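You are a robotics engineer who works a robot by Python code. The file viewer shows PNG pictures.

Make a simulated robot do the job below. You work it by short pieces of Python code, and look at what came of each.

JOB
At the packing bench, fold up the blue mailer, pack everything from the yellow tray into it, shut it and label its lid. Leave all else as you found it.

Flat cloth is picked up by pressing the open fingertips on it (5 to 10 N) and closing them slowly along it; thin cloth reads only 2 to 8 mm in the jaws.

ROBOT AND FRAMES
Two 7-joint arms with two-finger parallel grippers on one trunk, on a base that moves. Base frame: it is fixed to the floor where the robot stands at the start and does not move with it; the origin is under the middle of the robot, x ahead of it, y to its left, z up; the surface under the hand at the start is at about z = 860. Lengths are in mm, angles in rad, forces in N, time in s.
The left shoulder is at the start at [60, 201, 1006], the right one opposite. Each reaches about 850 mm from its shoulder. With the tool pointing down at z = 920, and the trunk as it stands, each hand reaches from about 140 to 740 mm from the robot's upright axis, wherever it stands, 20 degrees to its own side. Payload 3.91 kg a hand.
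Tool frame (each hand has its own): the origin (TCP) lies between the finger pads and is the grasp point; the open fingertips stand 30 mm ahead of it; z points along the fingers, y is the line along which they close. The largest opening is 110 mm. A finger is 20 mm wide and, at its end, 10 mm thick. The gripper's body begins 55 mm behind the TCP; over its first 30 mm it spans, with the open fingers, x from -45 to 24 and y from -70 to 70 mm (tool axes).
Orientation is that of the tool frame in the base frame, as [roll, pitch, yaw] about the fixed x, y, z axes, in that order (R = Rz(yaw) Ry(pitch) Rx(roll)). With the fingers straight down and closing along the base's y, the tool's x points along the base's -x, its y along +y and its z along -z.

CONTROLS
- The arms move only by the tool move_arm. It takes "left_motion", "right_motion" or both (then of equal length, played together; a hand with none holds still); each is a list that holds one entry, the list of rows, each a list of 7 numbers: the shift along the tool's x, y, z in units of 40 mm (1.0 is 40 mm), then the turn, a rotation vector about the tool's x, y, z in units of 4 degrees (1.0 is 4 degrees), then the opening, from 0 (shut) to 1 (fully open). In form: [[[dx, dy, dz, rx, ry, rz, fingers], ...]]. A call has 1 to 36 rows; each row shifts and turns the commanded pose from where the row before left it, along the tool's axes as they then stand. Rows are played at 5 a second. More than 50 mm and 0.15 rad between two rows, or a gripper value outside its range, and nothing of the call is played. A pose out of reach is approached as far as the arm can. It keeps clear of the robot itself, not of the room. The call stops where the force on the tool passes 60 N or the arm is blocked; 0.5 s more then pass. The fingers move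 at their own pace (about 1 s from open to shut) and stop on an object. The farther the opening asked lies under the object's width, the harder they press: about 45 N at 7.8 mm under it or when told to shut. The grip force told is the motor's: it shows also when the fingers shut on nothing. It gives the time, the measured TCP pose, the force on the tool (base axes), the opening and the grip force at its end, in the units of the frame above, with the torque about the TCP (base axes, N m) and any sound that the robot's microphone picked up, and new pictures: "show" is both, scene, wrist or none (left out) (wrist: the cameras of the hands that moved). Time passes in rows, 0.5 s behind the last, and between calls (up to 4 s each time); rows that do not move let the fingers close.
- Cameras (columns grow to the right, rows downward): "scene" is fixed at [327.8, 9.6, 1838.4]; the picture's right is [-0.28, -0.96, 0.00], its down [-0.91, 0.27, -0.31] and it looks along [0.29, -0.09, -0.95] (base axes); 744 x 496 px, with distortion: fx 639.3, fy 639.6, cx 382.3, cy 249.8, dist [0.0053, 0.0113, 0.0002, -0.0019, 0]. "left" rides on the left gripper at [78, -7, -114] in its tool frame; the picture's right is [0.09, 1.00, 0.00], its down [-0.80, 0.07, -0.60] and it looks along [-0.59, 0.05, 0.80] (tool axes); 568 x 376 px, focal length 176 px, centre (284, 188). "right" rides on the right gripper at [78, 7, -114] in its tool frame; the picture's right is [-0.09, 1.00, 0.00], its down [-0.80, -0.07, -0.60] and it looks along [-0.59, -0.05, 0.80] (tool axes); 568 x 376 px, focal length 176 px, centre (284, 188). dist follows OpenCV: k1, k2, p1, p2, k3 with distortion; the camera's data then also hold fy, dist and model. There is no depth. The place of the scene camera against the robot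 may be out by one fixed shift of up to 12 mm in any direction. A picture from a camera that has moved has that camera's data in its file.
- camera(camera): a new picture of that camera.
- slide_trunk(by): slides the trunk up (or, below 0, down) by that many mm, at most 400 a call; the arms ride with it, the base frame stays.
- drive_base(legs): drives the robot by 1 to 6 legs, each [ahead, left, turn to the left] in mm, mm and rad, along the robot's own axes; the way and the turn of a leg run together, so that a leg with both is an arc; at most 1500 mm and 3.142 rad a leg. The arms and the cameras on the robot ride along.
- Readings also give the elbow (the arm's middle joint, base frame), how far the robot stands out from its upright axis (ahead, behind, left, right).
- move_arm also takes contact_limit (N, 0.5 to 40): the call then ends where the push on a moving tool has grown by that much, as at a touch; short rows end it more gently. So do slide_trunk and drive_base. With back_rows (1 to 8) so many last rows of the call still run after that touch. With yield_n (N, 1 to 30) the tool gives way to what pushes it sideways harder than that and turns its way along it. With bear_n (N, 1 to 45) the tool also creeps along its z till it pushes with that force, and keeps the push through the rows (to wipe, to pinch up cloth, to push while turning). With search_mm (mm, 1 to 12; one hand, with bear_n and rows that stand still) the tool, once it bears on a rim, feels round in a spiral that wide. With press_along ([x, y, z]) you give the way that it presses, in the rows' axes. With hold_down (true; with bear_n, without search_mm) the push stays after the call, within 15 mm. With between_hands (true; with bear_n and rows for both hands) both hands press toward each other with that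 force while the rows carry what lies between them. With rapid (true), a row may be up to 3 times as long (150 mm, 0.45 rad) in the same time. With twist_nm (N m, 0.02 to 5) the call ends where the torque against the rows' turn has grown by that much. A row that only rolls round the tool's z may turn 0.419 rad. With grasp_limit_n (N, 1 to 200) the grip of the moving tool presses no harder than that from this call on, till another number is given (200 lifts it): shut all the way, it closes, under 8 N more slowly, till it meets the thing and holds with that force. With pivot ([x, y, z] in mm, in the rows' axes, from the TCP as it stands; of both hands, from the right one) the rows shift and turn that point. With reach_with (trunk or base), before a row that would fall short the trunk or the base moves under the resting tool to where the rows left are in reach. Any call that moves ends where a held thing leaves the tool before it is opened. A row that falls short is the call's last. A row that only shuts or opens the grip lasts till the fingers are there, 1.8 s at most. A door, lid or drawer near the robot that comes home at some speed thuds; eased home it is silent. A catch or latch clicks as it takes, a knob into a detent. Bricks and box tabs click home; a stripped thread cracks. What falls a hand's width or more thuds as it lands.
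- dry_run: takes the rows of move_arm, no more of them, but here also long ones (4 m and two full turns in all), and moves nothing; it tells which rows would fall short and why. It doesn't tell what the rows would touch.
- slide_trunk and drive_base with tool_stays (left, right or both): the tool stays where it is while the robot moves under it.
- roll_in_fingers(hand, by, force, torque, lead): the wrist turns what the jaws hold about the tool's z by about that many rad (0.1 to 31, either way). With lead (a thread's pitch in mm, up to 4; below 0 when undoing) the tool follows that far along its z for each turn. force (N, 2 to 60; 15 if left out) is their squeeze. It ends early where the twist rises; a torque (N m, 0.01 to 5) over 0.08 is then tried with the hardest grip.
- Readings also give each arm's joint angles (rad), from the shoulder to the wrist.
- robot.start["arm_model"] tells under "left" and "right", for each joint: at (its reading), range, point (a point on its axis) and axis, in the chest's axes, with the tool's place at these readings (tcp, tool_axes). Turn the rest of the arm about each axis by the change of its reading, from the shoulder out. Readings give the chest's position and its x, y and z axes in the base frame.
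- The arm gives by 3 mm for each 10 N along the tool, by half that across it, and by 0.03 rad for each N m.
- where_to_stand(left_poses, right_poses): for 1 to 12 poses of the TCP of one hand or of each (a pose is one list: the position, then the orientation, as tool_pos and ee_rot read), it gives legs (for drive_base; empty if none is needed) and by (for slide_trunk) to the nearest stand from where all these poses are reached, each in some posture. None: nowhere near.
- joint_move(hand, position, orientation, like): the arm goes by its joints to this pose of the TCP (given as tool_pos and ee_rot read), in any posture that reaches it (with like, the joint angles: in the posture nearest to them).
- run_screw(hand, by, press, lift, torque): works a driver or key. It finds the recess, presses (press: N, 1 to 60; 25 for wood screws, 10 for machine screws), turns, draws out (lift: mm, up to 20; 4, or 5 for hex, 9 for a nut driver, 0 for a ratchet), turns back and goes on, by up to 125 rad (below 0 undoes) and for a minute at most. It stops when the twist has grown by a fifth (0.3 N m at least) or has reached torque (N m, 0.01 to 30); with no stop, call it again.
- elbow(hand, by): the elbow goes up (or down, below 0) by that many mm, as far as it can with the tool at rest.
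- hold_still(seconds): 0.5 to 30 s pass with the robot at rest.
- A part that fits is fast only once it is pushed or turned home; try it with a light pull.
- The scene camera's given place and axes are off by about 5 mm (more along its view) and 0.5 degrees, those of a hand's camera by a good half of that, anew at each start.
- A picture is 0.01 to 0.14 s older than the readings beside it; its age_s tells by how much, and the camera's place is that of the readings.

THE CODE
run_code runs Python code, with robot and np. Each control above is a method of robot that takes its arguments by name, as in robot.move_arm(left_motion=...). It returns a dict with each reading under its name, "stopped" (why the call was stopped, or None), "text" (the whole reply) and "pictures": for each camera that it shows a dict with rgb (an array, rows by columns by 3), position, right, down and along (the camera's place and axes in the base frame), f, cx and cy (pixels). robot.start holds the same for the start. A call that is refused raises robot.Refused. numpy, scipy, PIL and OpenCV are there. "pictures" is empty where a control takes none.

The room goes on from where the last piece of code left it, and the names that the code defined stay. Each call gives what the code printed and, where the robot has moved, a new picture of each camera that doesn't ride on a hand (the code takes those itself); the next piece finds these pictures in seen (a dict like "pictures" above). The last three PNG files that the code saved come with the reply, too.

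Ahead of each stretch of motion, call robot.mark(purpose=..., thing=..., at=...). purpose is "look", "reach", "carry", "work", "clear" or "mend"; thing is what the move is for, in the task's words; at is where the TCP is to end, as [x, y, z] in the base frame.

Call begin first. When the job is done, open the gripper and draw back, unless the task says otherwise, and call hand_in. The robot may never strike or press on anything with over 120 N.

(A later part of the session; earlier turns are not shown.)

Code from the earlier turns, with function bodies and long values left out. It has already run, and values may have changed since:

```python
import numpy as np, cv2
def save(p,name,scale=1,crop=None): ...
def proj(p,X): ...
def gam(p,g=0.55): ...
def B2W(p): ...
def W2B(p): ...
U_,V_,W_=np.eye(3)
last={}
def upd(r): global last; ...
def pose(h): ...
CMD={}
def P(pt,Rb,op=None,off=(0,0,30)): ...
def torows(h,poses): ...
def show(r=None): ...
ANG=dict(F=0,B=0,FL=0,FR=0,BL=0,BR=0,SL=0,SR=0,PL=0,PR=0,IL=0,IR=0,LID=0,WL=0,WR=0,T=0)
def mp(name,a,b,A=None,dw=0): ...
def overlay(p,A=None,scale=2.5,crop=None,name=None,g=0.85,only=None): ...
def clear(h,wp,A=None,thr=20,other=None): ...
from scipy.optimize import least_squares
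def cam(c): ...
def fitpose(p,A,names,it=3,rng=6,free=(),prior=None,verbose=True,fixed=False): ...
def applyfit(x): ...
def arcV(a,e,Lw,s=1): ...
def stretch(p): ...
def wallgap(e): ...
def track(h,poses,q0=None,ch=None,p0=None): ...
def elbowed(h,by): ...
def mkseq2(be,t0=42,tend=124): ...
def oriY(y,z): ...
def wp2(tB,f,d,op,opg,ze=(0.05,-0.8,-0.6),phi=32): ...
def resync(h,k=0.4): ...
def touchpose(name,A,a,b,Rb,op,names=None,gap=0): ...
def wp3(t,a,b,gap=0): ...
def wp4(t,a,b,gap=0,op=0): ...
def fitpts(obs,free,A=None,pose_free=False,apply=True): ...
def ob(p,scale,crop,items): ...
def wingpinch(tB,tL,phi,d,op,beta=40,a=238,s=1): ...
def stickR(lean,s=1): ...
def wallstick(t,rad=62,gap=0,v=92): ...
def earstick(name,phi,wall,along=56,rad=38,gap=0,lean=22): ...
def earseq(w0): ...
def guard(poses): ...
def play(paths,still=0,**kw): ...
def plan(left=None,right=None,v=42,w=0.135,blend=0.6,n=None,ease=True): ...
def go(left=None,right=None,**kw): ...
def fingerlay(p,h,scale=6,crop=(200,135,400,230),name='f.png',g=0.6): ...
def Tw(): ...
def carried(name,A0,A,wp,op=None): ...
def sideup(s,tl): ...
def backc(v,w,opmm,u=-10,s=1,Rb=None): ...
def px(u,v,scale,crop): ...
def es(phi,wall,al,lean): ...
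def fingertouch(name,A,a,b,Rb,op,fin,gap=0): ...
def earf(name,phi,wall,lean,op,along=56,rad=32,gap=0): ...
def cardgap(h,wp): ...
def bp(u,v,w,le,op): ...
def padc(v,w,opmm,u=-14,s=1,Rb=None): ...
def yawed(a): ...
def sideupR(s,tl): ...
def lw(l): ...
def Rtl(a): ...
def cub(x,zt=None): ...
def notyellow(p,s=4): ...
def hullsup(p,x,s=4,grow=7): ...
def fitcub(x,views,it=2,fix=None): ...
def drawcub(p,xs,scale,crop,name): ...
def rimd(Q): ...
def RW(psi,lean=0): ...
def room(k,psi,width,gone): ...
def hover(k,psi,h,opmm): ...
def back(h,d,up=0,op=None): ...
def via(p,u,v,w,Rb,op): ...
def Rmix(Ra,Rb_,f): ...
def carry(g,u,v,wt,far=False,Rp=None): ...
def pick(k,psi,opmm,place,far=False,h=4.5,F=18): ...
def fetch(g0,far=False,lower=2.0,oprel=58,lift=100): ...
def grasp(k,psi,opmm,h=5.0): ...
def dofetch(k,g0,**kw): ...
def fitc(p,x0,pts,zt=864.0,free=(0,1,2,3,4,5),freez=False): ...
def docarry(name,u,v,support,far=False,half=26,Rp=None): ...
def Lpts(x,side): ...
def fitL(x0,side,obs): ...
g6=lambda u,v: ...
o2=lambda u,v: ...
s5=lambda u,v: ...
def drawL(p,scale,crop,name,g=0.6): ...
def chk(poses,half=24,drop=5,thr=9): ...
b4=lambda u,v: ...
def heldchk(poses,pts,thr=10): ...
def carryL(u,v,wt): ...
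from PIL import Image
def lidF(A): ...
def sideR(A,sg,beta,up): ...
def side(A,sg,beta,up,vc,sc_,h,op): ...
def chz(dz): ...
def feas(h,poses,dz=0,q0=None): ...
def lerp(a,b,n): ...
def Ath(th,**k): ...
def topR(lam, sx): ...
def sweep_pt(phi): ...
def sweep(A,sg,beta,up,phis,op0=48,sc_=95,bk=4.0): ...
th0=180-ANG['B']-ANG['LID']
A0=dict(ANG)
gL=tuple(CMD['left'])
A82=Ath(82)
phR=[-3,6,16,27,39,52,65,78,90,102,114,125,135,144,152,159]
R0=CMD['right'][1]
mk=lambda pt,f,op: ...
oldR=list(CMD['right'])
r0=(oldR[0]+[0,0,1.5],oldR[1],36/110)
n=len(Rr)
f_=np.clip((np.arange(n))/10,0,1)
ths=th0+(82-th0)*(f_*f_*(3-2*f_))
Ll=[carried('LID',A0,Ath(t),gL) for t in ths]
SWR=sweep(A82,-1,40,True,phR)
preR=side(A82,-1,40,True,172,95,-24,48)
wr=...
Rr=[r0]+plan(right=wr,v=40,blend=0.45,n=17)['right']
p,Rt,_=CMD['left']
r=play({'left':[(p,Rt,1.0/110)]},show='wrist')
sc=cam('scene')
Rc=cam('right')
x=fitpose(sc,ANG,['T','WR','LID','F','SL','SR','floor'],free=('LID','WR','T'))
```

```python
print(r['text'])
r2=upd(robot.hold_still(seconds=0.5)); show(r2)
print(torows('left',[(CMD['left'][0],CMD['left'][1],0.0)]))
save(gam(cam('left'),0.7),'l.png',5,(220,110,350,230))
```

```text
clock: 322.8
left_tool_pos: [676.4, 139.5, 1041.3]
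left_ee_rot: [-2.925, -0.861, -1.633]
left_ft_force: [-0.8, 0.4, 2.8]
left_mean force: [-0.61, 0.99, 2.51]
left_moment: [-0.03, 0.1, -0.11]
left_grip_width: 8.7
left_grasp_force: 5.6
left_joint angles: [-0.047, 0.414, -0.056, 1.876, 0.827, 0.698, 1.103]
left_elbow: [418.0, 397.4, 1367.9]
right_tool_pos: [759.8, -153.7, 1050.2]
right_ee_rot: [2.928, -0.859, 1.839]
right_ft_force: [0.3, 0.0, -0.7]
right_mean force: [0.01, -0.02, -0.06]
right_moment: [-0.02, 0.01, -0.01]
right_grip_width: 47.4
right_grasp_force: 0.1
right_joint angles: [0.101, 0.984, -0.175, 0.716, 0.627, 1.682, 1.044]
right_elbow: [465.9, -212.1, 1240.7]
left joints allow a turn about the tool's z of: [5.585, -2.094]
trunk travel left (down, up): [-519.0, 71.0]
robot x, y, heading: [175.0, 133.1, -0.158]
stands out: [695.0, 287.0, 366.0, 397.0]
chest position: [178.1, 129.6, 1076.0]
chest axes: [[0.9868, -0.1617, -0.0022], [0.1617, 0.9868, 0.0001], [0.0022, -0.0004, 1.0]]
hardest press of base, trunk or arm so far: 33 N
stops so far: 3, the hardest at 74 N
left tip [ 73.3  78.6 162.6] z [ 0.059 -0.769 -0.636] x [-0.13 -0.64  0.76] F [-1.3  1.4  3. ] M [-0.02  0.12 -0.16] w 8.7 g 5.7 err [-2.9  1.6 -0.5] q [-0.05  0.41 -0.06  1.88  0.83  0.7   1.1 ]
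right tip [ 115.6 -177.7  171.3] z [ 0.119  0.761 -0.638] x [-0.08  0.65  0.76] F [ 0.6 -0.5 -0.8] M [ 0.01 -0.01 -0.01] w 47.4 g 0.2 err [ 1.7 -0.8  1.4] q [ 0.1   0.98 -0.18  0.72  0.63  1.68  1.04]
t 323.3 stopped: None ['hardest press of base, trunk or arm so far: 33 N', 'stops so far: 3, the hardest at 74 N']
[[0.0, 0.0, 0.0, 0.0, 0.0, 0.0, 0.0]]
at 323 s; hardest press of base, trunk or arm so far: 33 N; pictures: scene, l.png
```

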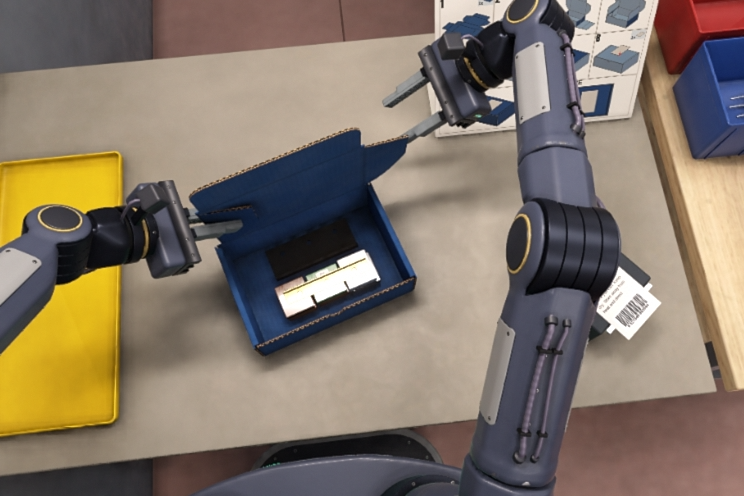

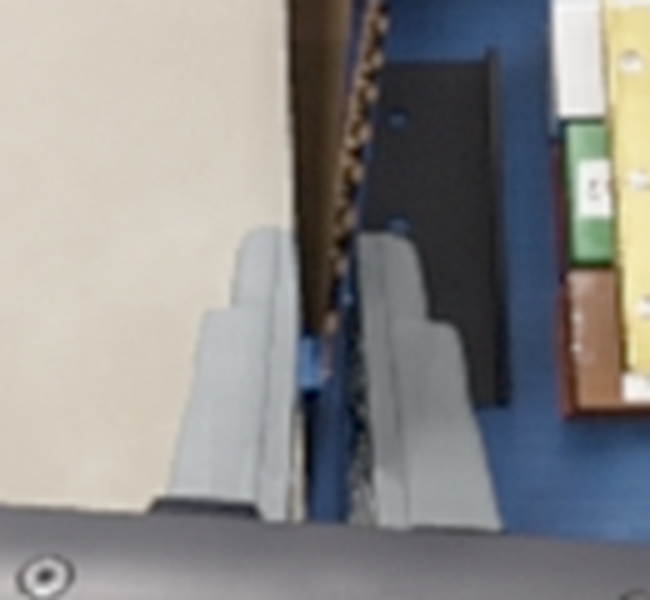

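```python
p,Rt,_=CMD['left']
r=play({'left':[(p,Rt,0.0),(p,Rt,0.0)]},grasp_limit_n=40)
```

```text
left tip [ 72.8  78.5 162.5] z [ 0.055 -0.769 -0.636] x [-0.13 -0.64  0.76] F [-1.4  0.5  0.3] M [ 0.1   0.17 -0.27] w 7.6 g 37.5 err [-3.3  1.6 -0.6] q [-0.05  0.42 -0.06  1.87  0.82  0.71  1.11]
right tip [ 115.5 -177.8  171.4] z [ 0.119  0.761 -0.638] x [-0.08  0.65  0.76] F [ 0.9  0.5 -0.6] M [-0.01 -0.01  0.01] w 47.4 g 0.1 err [ 1.6 -1.   1.5] q [ 0.1   0.98 -0.18  0.72  0.63  1.68  1.04]
t 324.3 stopped: None ["left joints allow a turn about the tool's z of: [5.585, -2.094]", 'hardest press of base, trunk or arm so far: 33 N', 'stops so far: 3, the hardest at 74 N']
at 324 s; hardest press of base, trunk or arm so far: 33 N; pictures: scene
```

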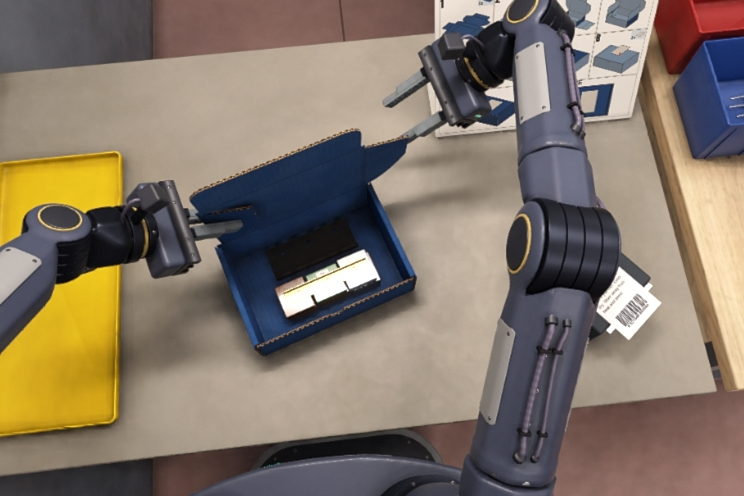

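```python
sc=cam('scene'); Rc=cam('right')
x=fitpose(sc,ANG,['T','WR','LID','F','SL','SR','floor'],free=('LID','WR','T'))
xr=fitpose(Rc,ANG,['T','WR','LID','F','SR','floor'],free=('LID',))
applyfit((x[:3]+xr[:3])/2); ANG.update(LID=ANG['LID']+(x[3]+xr[3])/2,WR=-2.7,T=-1.5); print(ANG['LID'])
A=dict(ANG); SWR=sweep(A,-1,40,True,phR)
print([W2B(w_[0]).round(1) for w_ in (CMD['right'],SWR[0],SWR[1])])
SWR=[(lambda a,b:((a[0]+b[0])/2,b[1],b[2]))(CMD['right'],SWR[0])]+SWR
robot.mark(purpose='work',thing="mailer's right wing",at=SWR[-1][0].round().tolist())
r=play({'right':SWR},contact_limit=15,show='wrist')
overlay(cam('right'),dict(A,WR=159),2,None,'r.png',only=['LID','WR','T','F'])
```

```text
fit 362 pts du,dv,dth [0.22 0.04 0.01] {'LID': np.float64(6.4), 'WR': np.float64(-2.5), 'T': np.float64(-1.7)} med 0.49
fit 270 pts du,dv,dth [1.18 1.47 0.03] {'LID': np.float64(7.7)} med 0.5
7.032364762864849
[array([ 109.6, -200.4,  189.1]), array([ 108.1, -195.8,  187. ]), array([ 100. , -195.8,  186.1])]
left tip [ 72.5  79.2 162.6] z [ 0.058 -0.769 -0.636] x [-0.13 -0.64  0.76] F [-0.1  2.4 -0.1] M [ 0.06  0.14 -0.14] w 7.6 g 36.9 err [-3.   3.  -0.5] q [-0.04  0.42 -0.06  1.87  0.82  0.7   1.1 ]
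right tip [ 63.7 -76.2 163.7] z [ 0.074  0.767 -0.637] x [-0.09  0.64  0.76] F [-0.8 -0.2  1.3] M [ 0.   -0.04  0.04] w 22.0 g 0.7 err [-1.5  0.4  0.8] q [-0.07  0.77 -0.18  1.25  0.63  1.41  0.97]
t 330.7 stopped: None ["right joints allow a turn about the tool's z of: [2.094, -4.887]", 'hardest press of base, trunk or arm so far: 33 N', 'stops so far: 3, the hardest at 74 N']
at 331 s; hardest press of base, trunk or arm so far: 33 N; pictures: scene, r.png
```

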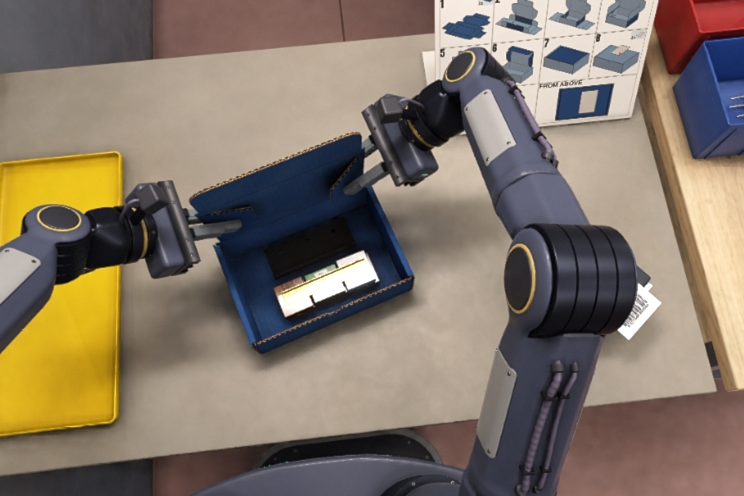

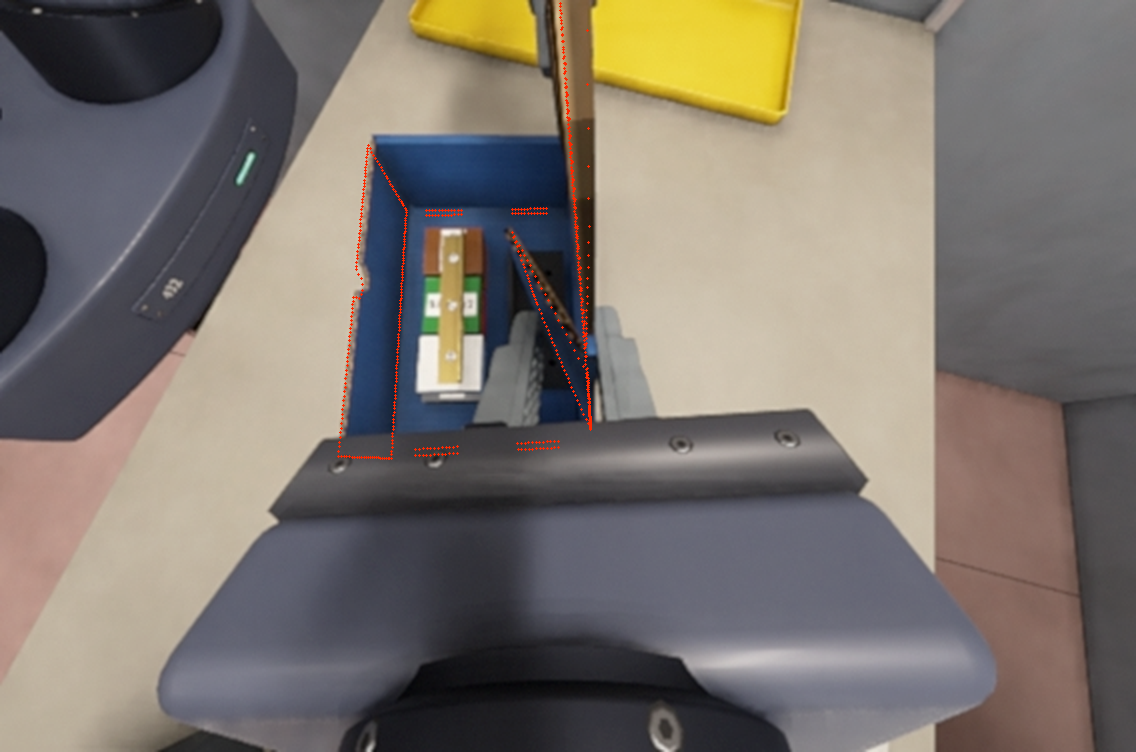

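```python
q1=side(A,-1,40,True,67,95,12.5,16); q2=side(A,-1,40,True,66,95,6.3,8); q2=(q2[0],q2[1],0.0)
robot.mark(purpose='work',thing="mailer's right wing",at=q2[0].round().tolist())
r=play({'right':[q1,q2,q2]},grasp_limit_n=35,show='wrist')
sc=cam('scene'); ANG.update(WR=175)
x=fitpose(sc,ANG,['T','LID','F','SL','SR','floor'],free=('LID','T'))
overlay(cam('right'),ANG,2,None,'r.png',only=['LID','WR','T','F'])
```

```text
left tip [ 72.1  79.  162.6] z [ 0.053 -0.77  -0.636] x [-0.13 -0.64  0.76] F [-1.6  3.1 -0.1] M [ 0.14  0.14 -0.31] w 7.6 g 36.9 err [-3.3  2.8 -0.5] q [-0.04  0.42 -0.06  1.87  0.82  0.71  1.1 ]
right tip [ 71.6 -73.  163.5] z [ 0.077  0.766 -0.638] x [-0.08  0.64  0.76] F [ 0.4 -5.  -0.1] M [-0.   -0.03  0.18] w 7.9 g 27.5 err [ 1.4 -0.5  0.1] q [-0.07  0.78 -0.18  1.23  0.63  1.41  0.98]
t 331.4 stopped: None ["right joints allow a turn about the tool's z of: [2.094, -4.887]", 'hardest press of base, trunk or arm so far: 33 N', 'stops so far: 3, the hardest at 74 N']
fit 322 pts du,dv,dth [ 1.83  1.04 -0.94] {'LID': np.float64(8.1), 'T': np.float64(-2.0)} med 0.37
at 331 s; hardest press of base, trunk or arm so far: 33 N; pictures: scene, r.png
```

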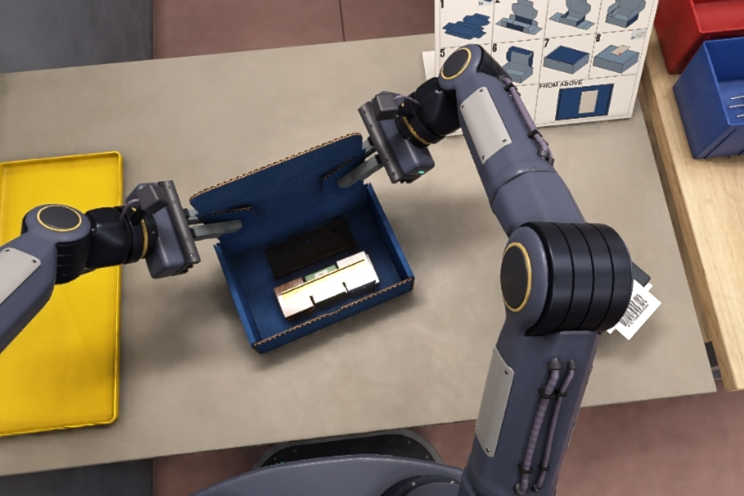

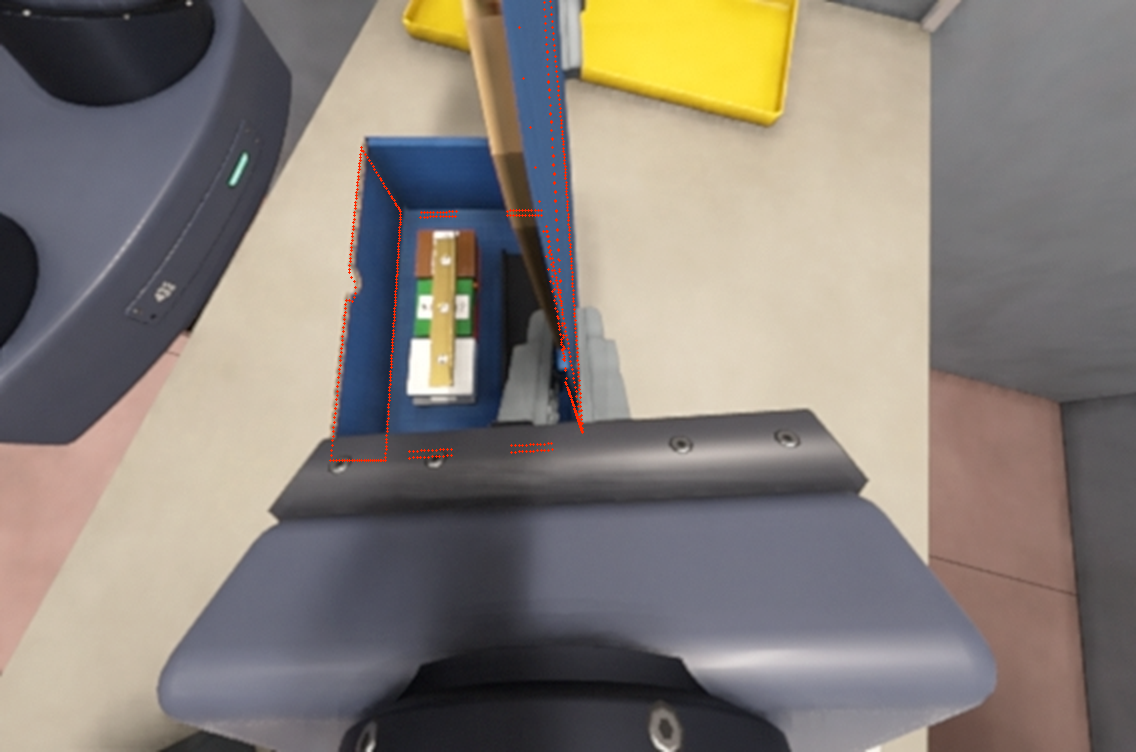

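```python
applyfit(x[:3]*0.8); ANG.update(LID=7.9,T=-2); A=dict(ANG)
VF=-15
def flapF(A):
    O,s_,v_,n_=lidF(A); t=np.radians(A['T']); return O+158.5*s_,s_*np.cos(t)+n_*np.sin(t),s_*np.sin(t)-n_*np.cos(t)
def flappose(A,d,lam,op,gap=0,v=None):
    "front fingertip (5 mm round) on the flap's outer face at depth d"
    Hf,f,m=flapF(A); Rb=topR(lam,1); sgn=-np.sign(Rb[0,1])
    return P(Hf+d*f+(6.5+gap)*m+V_*(VF if v is None else v),Rb,op/110,(0,sgn*(op/2+5),25))
preF=flappose(A,52,22,56,gap=13)
oldR=list(CMD['right'])
rel_=[(oldR[0],oldR[1],28/110)]; CMD['right']=list(rel_[0])
s1=side(A,-1,40,True,88,95,34,56); s2=side(A,-1,40,True,120,97,42,56); s3=side(A,-1,40,True,146,112,30,56)
mk=lambda pt,f,op:(lambda Rw:(B2W(pt)-30*Rw[:,2],Rw,op/110))(Rmix(s3[1],preF[1],f))
O,s_,v_,n_=lidF(A); L=lambda v,s,n:O+v*v_+s*s_+n*n_
wr=[s1,s2,s3,mk(L(-152,165,-30),0.35,56),mk(L(-125,218,-58),0.7,56),mk(L(-70,222,-58),0.92,56),preF]
Rr=rel_+plan(right=wr,v=34,blend=0.45)['right']; CMD['right']=oldR; print(len(Rr))
gL=(*pose('left'),CMD['left'][2])
for r_ in Rr: print(W2B(r_[0]+30*r_[1][:,2]).round(),clear('right',r_,dict(A,WR=95),14,gL),cardgap('right',r_))
taus=[0,10,20,31,42,53,64,75,85,94,101,106]
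FS=[flappose(dict(A,T=t),52,np.interp(t,[0,60,106],[22,14,2]),56,gap=np.interp(t,[0,20],[4,0])) for t in taus]
for t,wp in zip(taus,FS): print(t,clear('right',wp,dict(A,WR=95,T=t),14,gL),{k:v for k,v in clear('left',gL,dict(A,T=t),14).items() if k.endswith('T')})
print(feas('right',Rr+FS)[0]); print(robot.dry_run(right_motion=[torows('right',(Rr+FS)[:36])])['text'])
```

```text
14
[ 69. -72. 163.] {'f+/LID': 11, 'f+/WR': 12, 'f-/LID': 13, 'f-/WR': -1, 'body/LID': 7, 'body/T': 12, 'body/WR': 10} 137
[ 67. -84. 163.] {'f-/WR': -1} 135
[  62. -107.  163.] {'f-/WR': -1} 130
[  62. -135.  171.] {} 123
[  70. -151.  190.] {} 119
[  80. -152.  215.] {} 126
[  90. -150.  241.] {} 135
[  99. -142.  264.] {} 149
[ 107. -131.  286.] {} 168
[ 112. -112.  300.] {} 196
[112. -83. 303.] {'f-/T': 12} 223
[111. -53. 301.] {'f-/T': 9} 251
[110. -29. 298.] {'f-/T': 5} 274
[109. -15. 295.] {'f-/T': 3} 287
0 {'f-/T': 0} {}
10 {'f-/T': 1} {}
20 {'f-/T': 0} {}
31 {'f-/T': -1} {}
42 {'f-/T': -1} {}
53 {'f-/T': -1} {}
64 {'f-/T': -1} {}
75 {'f-/T': -1} {}
85 {'f+/LID': 10, 'f+/T': 10, 'f-/T': 0} {}
94 {'f+/LID': 7, 'f+/T': 7, 'f-/T': 0} {}
101 {'f+/LID': 7, 'f+/T': 8, 'f-/T': -1} {}
106 {'f+/LID': 7, 'f+/T': 9, 'f-/T': -1} {}
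{'err': np.float64(0.2), 'margin': np.float64(0.45), 'wall': 614, 'q': [-0.79, 0.7, -0.49, 1.27, -0.02, 1.34, 1.67]}
every row is in reach
at 331 s; hardest press of base, trunk or arm so far: 33 N; pictures: scene
```

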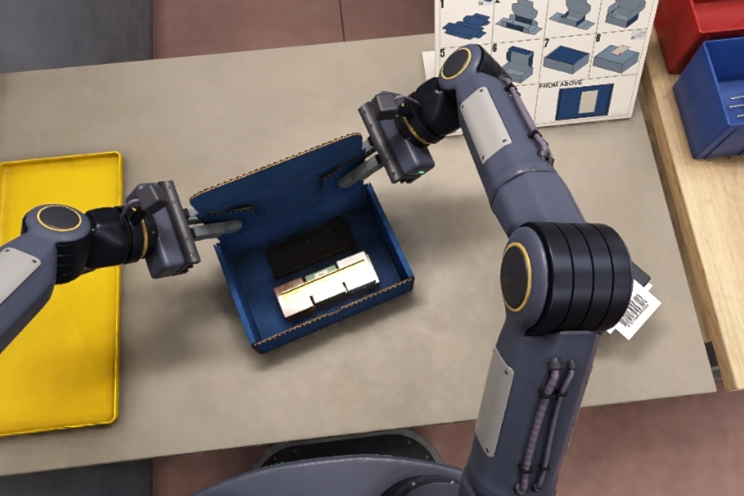

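```python
robot.mark(purpose='clear',thing="mailer's right wing",at=Rr[4][0].round().tolist())
r=play({'right':Rr[:5]},grasp_limit_n=200,show='wrist')
sc=cam('scene'); Rc=cam('right'); ANG.update(WR=95)
overlay(sc,ANG,4,(260,100,430,270),'a.png',only=['LID','WR','T','SR','PR']); overlay(Rc,ANG,2,None,'r.png',only=['LID','WR','T','F','PR'])
```

```text
left tip [ 71.1  78.5 163.1] z [ 0.069 -0.769 -0.636] x [-0.12 -0.64  0.76] F [-0.2  0.   0.3] M [0.17 0.13 0.  ] w 7.6 g 37.0 err [-2.   2.2  0. ] q [-0.04  0.41 -0.05  1.88  0.83  0.7   1.1 ]
right tip [  71.7 -150.4  191.7] z [ 0.094  0.733 -0.674] x [-0.1   0.68  0.73] F [-0.5  0.6 -1.3] M [ 0.02 -0.01 -0.02] w 56.0 g 0.2 err [1.5 0.2 1.8] q [ 0.02  0.77 -0.21  1.04  0.58  1.57  0.99]
t 333.3 stopped: None ["right joints allow a turn about the tool's z of: [2.094, -4.712]", 'hardest press of base, trunk or arm so far: 33 N', 'stops so far: 3, the hardest at 74 N']
at 333 s; hardest press of base, trunk or arm so far: 33 N; pictures: scene, a.png, r.png
```

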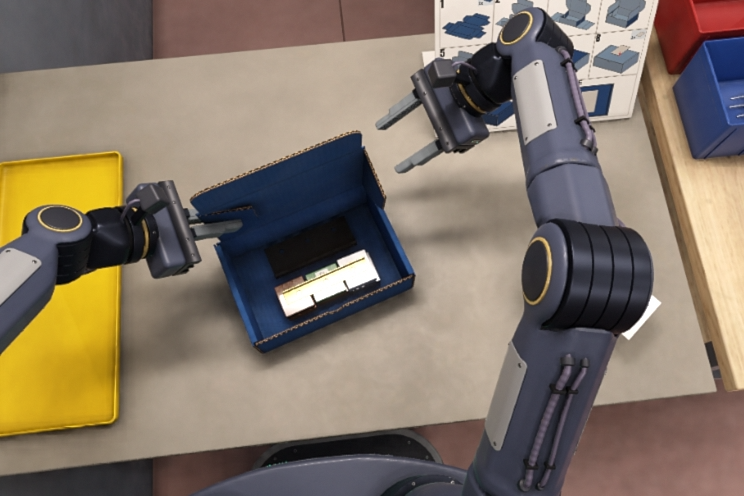

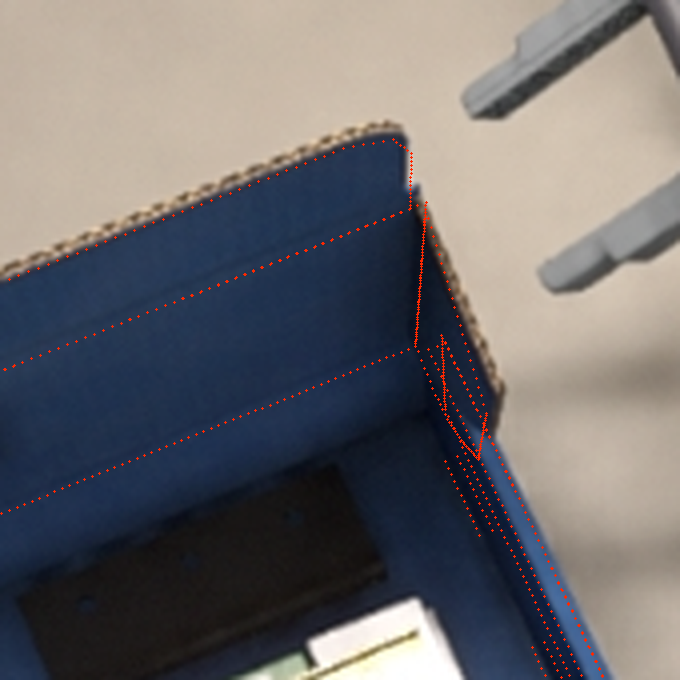

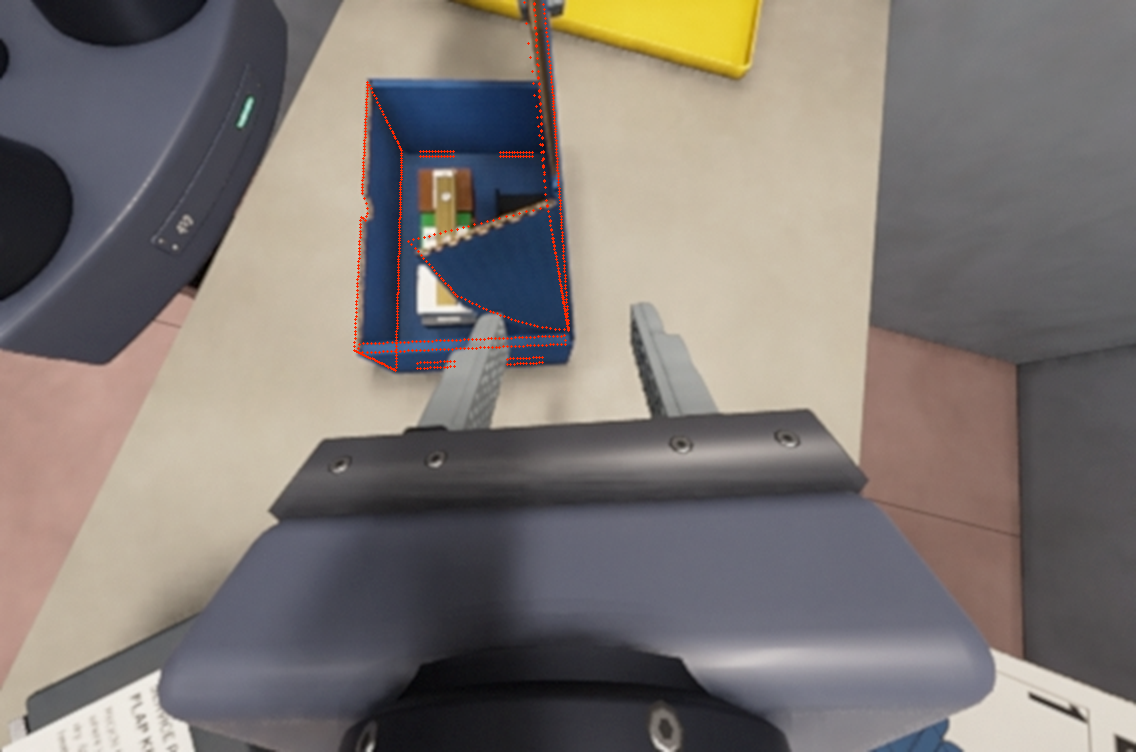

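```python
ANG.update(WR=87)
x=fitpose(sc,ANG,['T','LID','F','SL','SR','floor'],free=('LID','T')); applyfit(x[:3]); ANG.update(LID=ANG['LID']+x[3],T=ANG['T']+x[4])
xr=fitpose(Rc,ANG,['LID','F','SR','floor','B'],free=())
for ph in (80,85,90,95):
    X=B2W(np.array([mp('WR',286,-180,dict(ANG,WR=ph)),mp('WR',225,-180,dict(ANG,WR=ph)),mp('WR',308.5,-114.5)]))
    print(ph,(proj(sc,X)).round(1).tolist(),proj(Rc,X).round(1).tolist())
def gridcrop(p,crop,s,name,g=0.8,step=5):
    im=np.array(Image.fromarray(gam(p,g)['rgb'][crop[1]:crop[3],crop[0]:crop[2]]).resize(((crop[2]-crop[0])*s,(crop[3]-crop[1])*s),Image.BICUBIC))
    for u in range(-(-crop[0]//step)*step,crop[2],step):
        c=int((u-crop[0]+0.5)*s)
        if u%(2*step)==0: cv2.putText(im,str(u),(c-12,12),0,0.4,(255,0,0),1)
        for v in range(-(-crop[1]//step)*step,crop[3],step): cv2.circle(im,(c,int((v-crop[1]+0.5)*s)),1,(255,0,0),-1)
    for v in range(-(-crop[1]//step)*step,crop[3],step):
        if v%(2*step)==0: cv2.putText(im,str(v),(0,int((v-crop[1]+0.5)*s)+4),0,0.4,(255,0,0),1)
    if name: Image.fromarray(im).save(name)
    return im
gridcrop(sc,(345,135,405,225),10,'a.png'); gridcrop(Rc,(195,90,295,180),9,'r.png');
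```

```text
fit 320 pts du,dv,dth [ 2.21 -1.55  0.6 ] {'LID': np.float64(16.7), 'T': np.float64(-33.4)} med 0.38
fit 317 pts du,dv,dth [ 1.59  0.99 -0.34] {} med 0.75
80 [[398.0, 209.8], [392.1, 214.8], [372.7, 165.6]] [[194.4, 146.4], [227.3, 165.1], [248.1, 108.4]]
85 [[394.4, 212.0], [388.7, 216.9], [372.7, 165.6]] [[193.8, 141.0], [226.7, 160.9], [248.1, 108.4]]
90 [[390.6, 213.8], [385.2, 218.6], [372.7, 165.6]] [[193.7, 135.5], [226.5, 156.8], [248.1, 108.4]]
95 [[386.6, 215.3], [381.4, 219.9], [372.7, 165.6]] [[194.0, 130.0], [226.6, 152.6], [248.1, 108.4]]
at 333 s; hardest press of base, trunk or arm so far: 33 N; pictures: a.png, r.png
```

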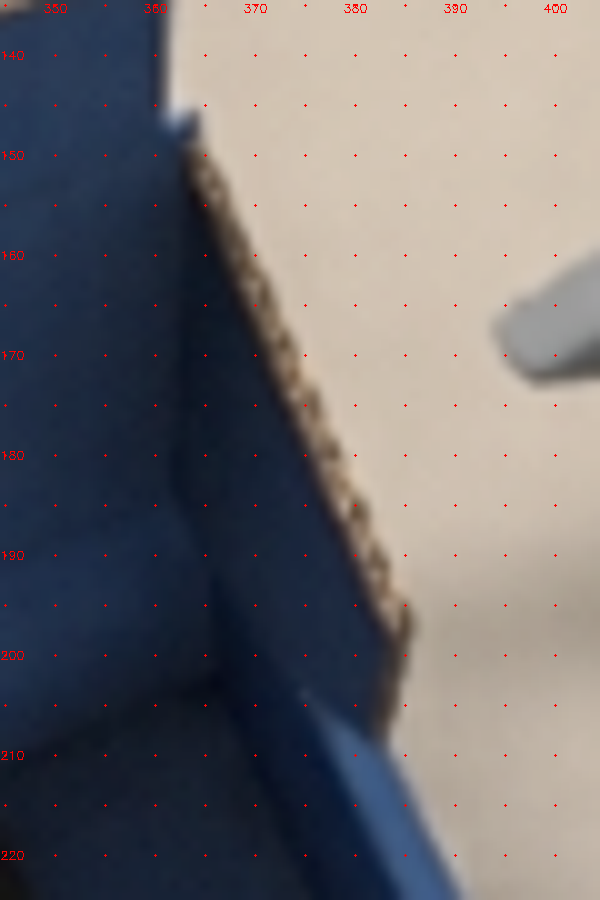

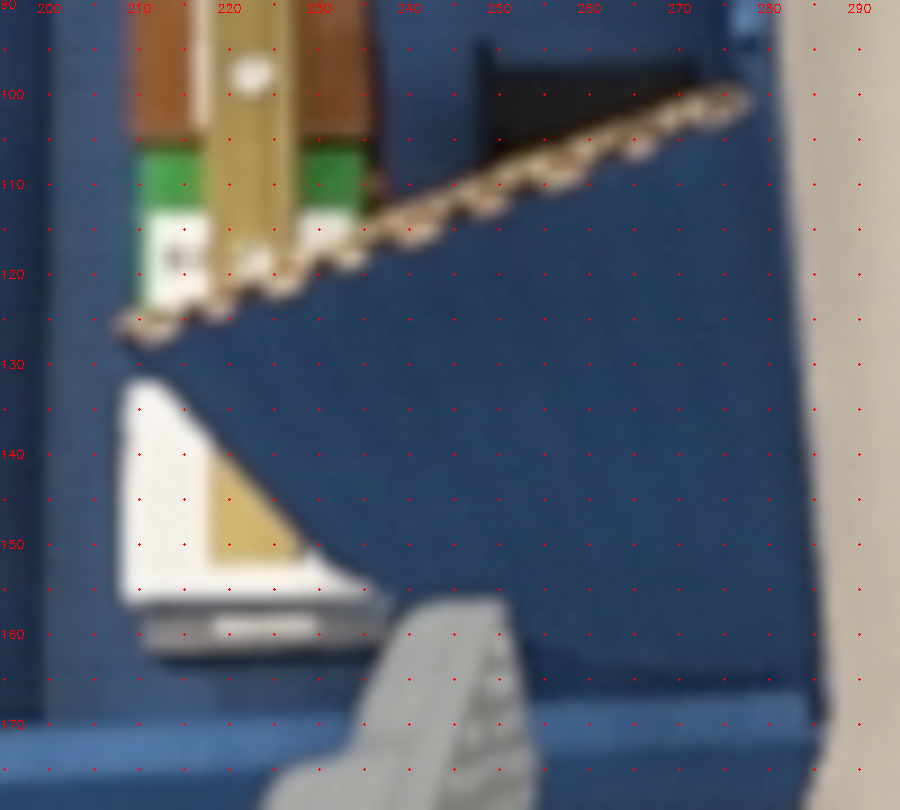

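```python
ANG.update(LID=7.0,T=-2)
x=fitpose(sc,ANG,['T','LID','F','SL','SR','floor'],free=('LID',)); applyfit(x[:3]); ANG.update(LID=ANG['LID']+x[3])
xr=fitpose(Rc,ANG,['LID','F','SR','floor','B'],free=())
def wingang(p,c,h,name='WR'):
    sg=1 if name=='WL' else -1
    def f(y):
        X=B2W(np.array([mp(name,286,180*sg,dict(ANG,**{name:y[0]})),mp(name,308.5,114.5*sg)])); U=proj(p,X)
        return (U[0]-U[1])-(np.array(c)-h)
    s=least_squares(f,[90.]); return s.x.round(1),s.fun.round(1)
print(wingang(sc,(384.8,198),(363.8,149)),wingang(Rc,(208.5,126),(277,101)))
Image.fromarray(np.hstack([overlay(sc,ANG,5,(300,110,420,260),only=['LID','WR','T','SR','PR']),overlay(Rc,ANG,5,(170,50,310,200),only=['LID','WR','T','F','PR'])])).save('a.png')
```

```text
fit 329 pts du,dv,dth [-0.03  0.31  0.02] {'LID': np.float64(8.2)} med 0.54
fit 346 pts du,dv,dth [ 1.73  0.84 -0.19] {} med 0.75
(array([88.4]), array([-0.1, -0.2])) (array([89.]), array([-1.6,  0. ]))
at 333 s; hardest press of base, trunk or arm so far: 33 N; pictures: a.png
```

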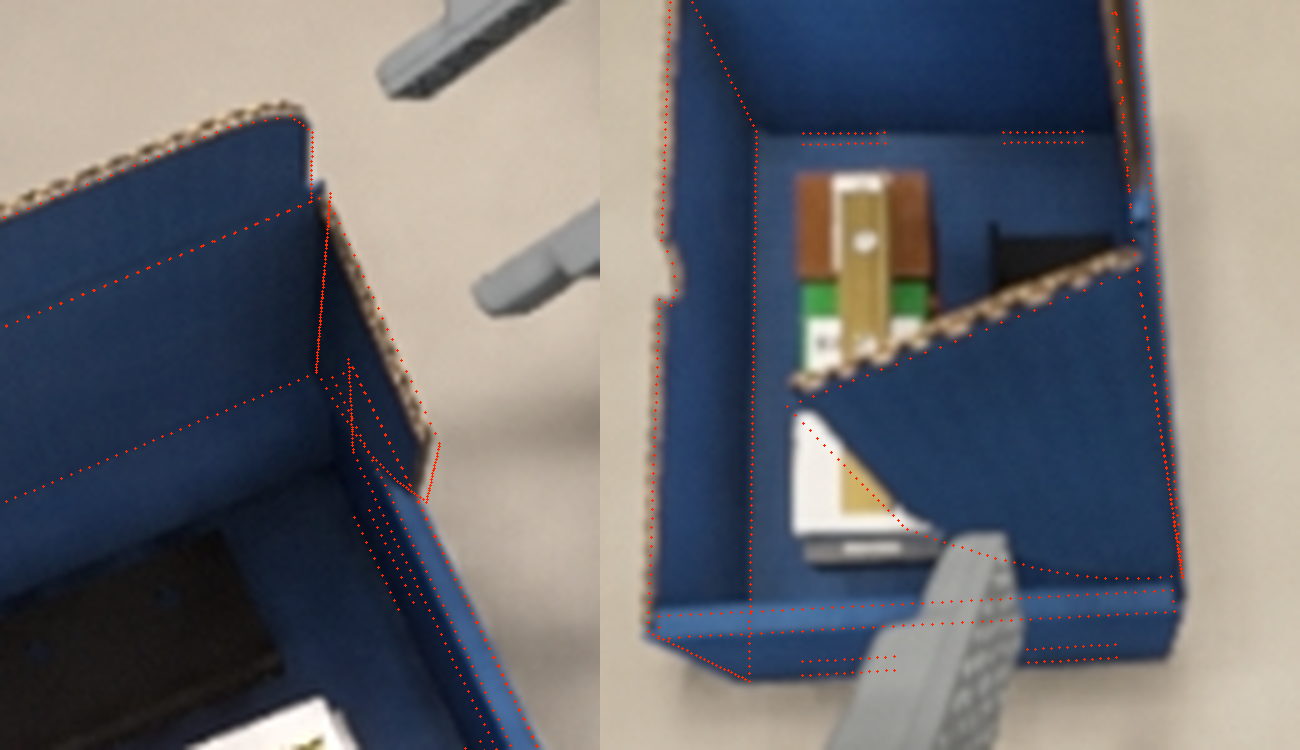

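```python
applyfit([0.8,0.5,-0.1]); ANG.update(WR=88.7); A0=dict(ANG); th0=180-ANG['B']-ANG['LID']; gL=tuple(CMD['left']); print(th0)
gR=(*pose('right'),CMD['right'][2])
for thE in (48,40):
    ths=np.linspace(th0,thE,13)[1:]; Ll=[carried('LID',A0,Ath(t),gL) for t in ths]
    print(feas('left',Ll)[0],robot.dry_run(left_motion=[torows('left',Ll)])['text'])
    print(clear('left',Ll[-1],Ath(thE),25,gR),clear('right',gR,Ath(60),25))
    A=Ath(thE); print([ (t,{k:v for k,v in clear('left',Ll[-1],dict(A,T=t),20).items() if k.endswith('/T')}) for t in (30,60,90,106,112)])
    FS=[flappose(dict(A,T=t),50,22,58) for t in (0,20,40,60,80,95,106)]
    for wp in FS: print('  ',W2B(wp[0]).round(),{k:v for k,v in clear('right',wp,A,16,Ll[-1]).items() if not k.endswith('/T')})
    print(feas('right',lerp(gR,FS[0],10)+FS)[0])
```

```text
82.54099179020007
{'err': np.float64(0.2), 'margin': np.float64(0.32), 'wall': 140, 'q': [0.03, 0.35, 0.11, 2.33, 2.27, 0.45, -0.79]} every row is in reach
{'f+/LID': -1, 'f+/T': 23, 'f+/WL': 0, 'f-/LID': -1, 'f-/T': 23, 'f-/WL': 0, 'body/LID': 11, 'body/T': 16, 'body/WL': 13} {}
[(30, {'body/T': 16}), (60, {'body/T': 16}), (90, {'body/T': 16}), (106, {'f+/T': 20, 'body/T': 16}), (112, {'f+/T': 18, 'body/T': 16})]
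   [-31. -15. 272.] {}
   [-43. -15. 260.] {}
   [-51. -15. 244.] {}
   [-52. -15. 226.] {}
   [-48. -15. 210.] {'f+/LID': 8}
   [-41. -15. 198.] {'f+/LID': 6}
   [-34. -15. 192.] {'f+/LID': 6}
{'err': np.float64(0.1), 'margin': np.float64(0.55), 'wall': 688, 'q': [-0.91, 0.37, -0.45, 1.96, -0.35, 0.66, 1.97]}
{'err': np.float64(0.2), 'margin': np.float64(0.24), 'wall': 139, 'q': [-0.07, 0.41, 0.0, 2.42, 2.5, 0.65, -1.12]} every row is in reach
{'f+/LID': -1, 'f+/T': 23, 'f+/WL': 0, 'f-/LID': -1, 'f-/T': 23, 'f-/WL': 0, 'body/LID': 11, 'body/T': 16, 'body/WL': 13} {}
[(30, {'body/T': 16}), (60, {'body/T': 16}), (90, {'body/T': 16}), (106, {'f+/T': 20, 'body/T': 16}), (112, {'f+/T': 18, 'body/T': 16})]
   [-51. -15. 252.] {}
   [-62. -15. 238.] {}
   [-67. -15. 221.] {}
   [-67. -15. 204.] {'f+/LID': 12}
   [-60. -15. 187.] {'f+/LID': 4}
   [-51. -15. 177.] {'f+/LID': 2}
   [-44. -15. 172.] {'f+/LID': 2}
{'err': np.float64(0.2), 'margin': np.float64(0.55), 'wall': 686, 'q': [-0.89, 0.38, -0.44, 2.02, -0.39, 0.58, 2.01]}
at 333 s; hardest press of base, trunk or arm so far: 33 N; pictures: scene
```

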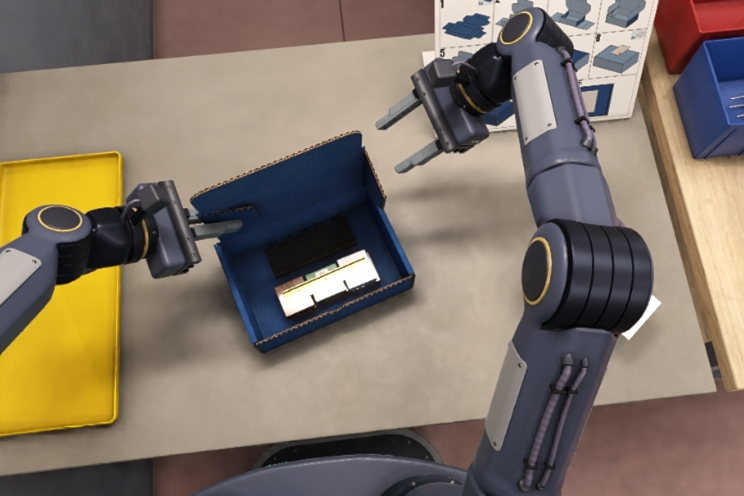

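```python
thE=46; ths=np.r_[th0-2,np.linspace(th0-5,thE+2,10),thE]
Ll=[carried('LID',A0,Ath(t),gL) for t in ths]; Ll=[(p+[0,0,0.6*(i+1)/len(Ll)],Rt,o) for i,(p,Rt,o) in enumerate(Ll)]
robot.mark(purpose='work',thing="mailer's lid",at=Ll[-1][0].round().tolist())
r=play({'left':Ll},contact_limit=8,twist_nm=0.8,show='wrist'); print('wall',wallgap(np.array(last['left_elbow'])))
sc=cam('scene'); Rc=cam('right'); A=Ath(thE)
overlay(sc,A,3,(140,100,430,370),'a.png',only=['LID','WR','T','SR','PR','F','SL']); overlay(Rc,A,4,(150,30,330,210),'r.png',only=['LID','WR','T','F','PR'])
```

```text
left tip [ 20.9  77.4 139.2] z [ 0.432 -0.764 -0.479] x [-0.55 -0.64  0.53] F [ 0.2 -0.1  1.2] M [0.1  0.06 0.06] w 7.7 g 37.2 err [-0.8  0.8 -0.8] q [ 0.01  0.35  0.1   2.37  2.39  0.49 -0.92]
right tip [  67.2 -149.1  192.6] z [ 0.106  0.73  -0.675] x [-0.09  0.68  0.72] F [ 0.4 -0.4 -0.4] M [0.01 0.01 0.03] w 56.0 g 0.1 err [1.2 1.4 2.7] q [ 0.02  0.77 -0.21  1.05  0.58  1.56  0.98]
t 336.5 stopped: None ["left joints allow a turn about the tool's z of: [3.491, -4.538]", 'hardest press of base, trunk or arm so far: 33 N', 'stops so far: 3, the hardest at 74 N']
wall 154.50900000000001
at 336 s; hardest press of base, trunk or arm so far: 33 N; pictures: scene, a.png, r.png
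```

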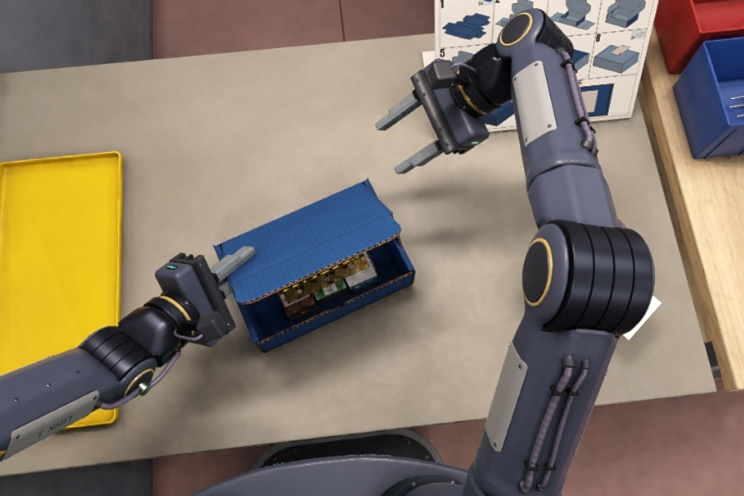

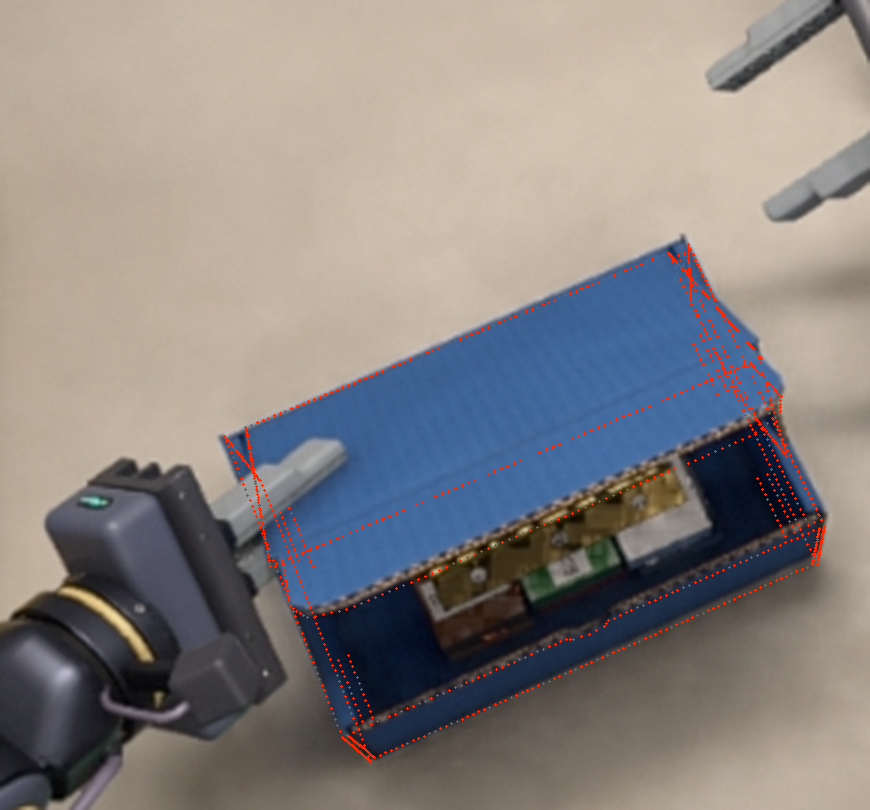

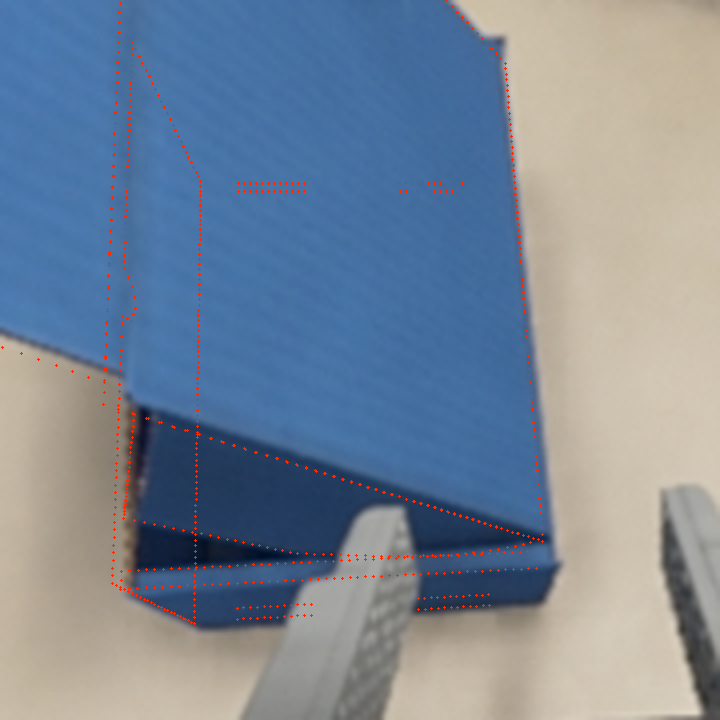

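```python
ANG.update(Ath(47.5)); ANG.update(T=-2,WR=90)
x=fitpose(sc,ANG,['T','LID','F','SL','SR','floor'],free=('LID',))
xr=fitpose(Rc,ANG,['T','LID','F','SR','floor','B'],free=('LID',))
Lc=cam('left'); xl=fitpose(Lc,ANG,['T','LID','F','SL','floor','B'],free=('LID',))
for th in (46,47,48,49):
    X=B2W(np.array([mp('LID',315,-114.5,Ath(th),-1.3)])); print(th,((proj(Rc,X)+0.5-[150,30])*4).round(),((proj(sc,X)+0.5-[140,100])*3).round())
overlay(Lc,ANG,2,None,'l.png',only=['LID','WL','T','F','PL'])
```

```text
fit 298 pts du,dv,dth [ 1.72 -2.15  1.22] {'LID': np.float64(43.9)} med 0.24
fit 342 pts du,dv,dth [ 2.22 -0.09  1.38] {'LID': np.float64(44.0)} med 0.48
fit 215 pts du,dv,dth [2.59 4.13 1.57] {'LID': np.float64(44.2)} med 0.36
46 [[106. 403.]] [[761. 356.]]
47 [[111. 398.]] [[759. 350.]]
48 [[116. 394.]] [[757. 345.]]
49 [[122. 389.]] [[755. 339.]]
at 336 s; hardest press of base, trunk or arm so far: 33 N; pictures: l.png
```

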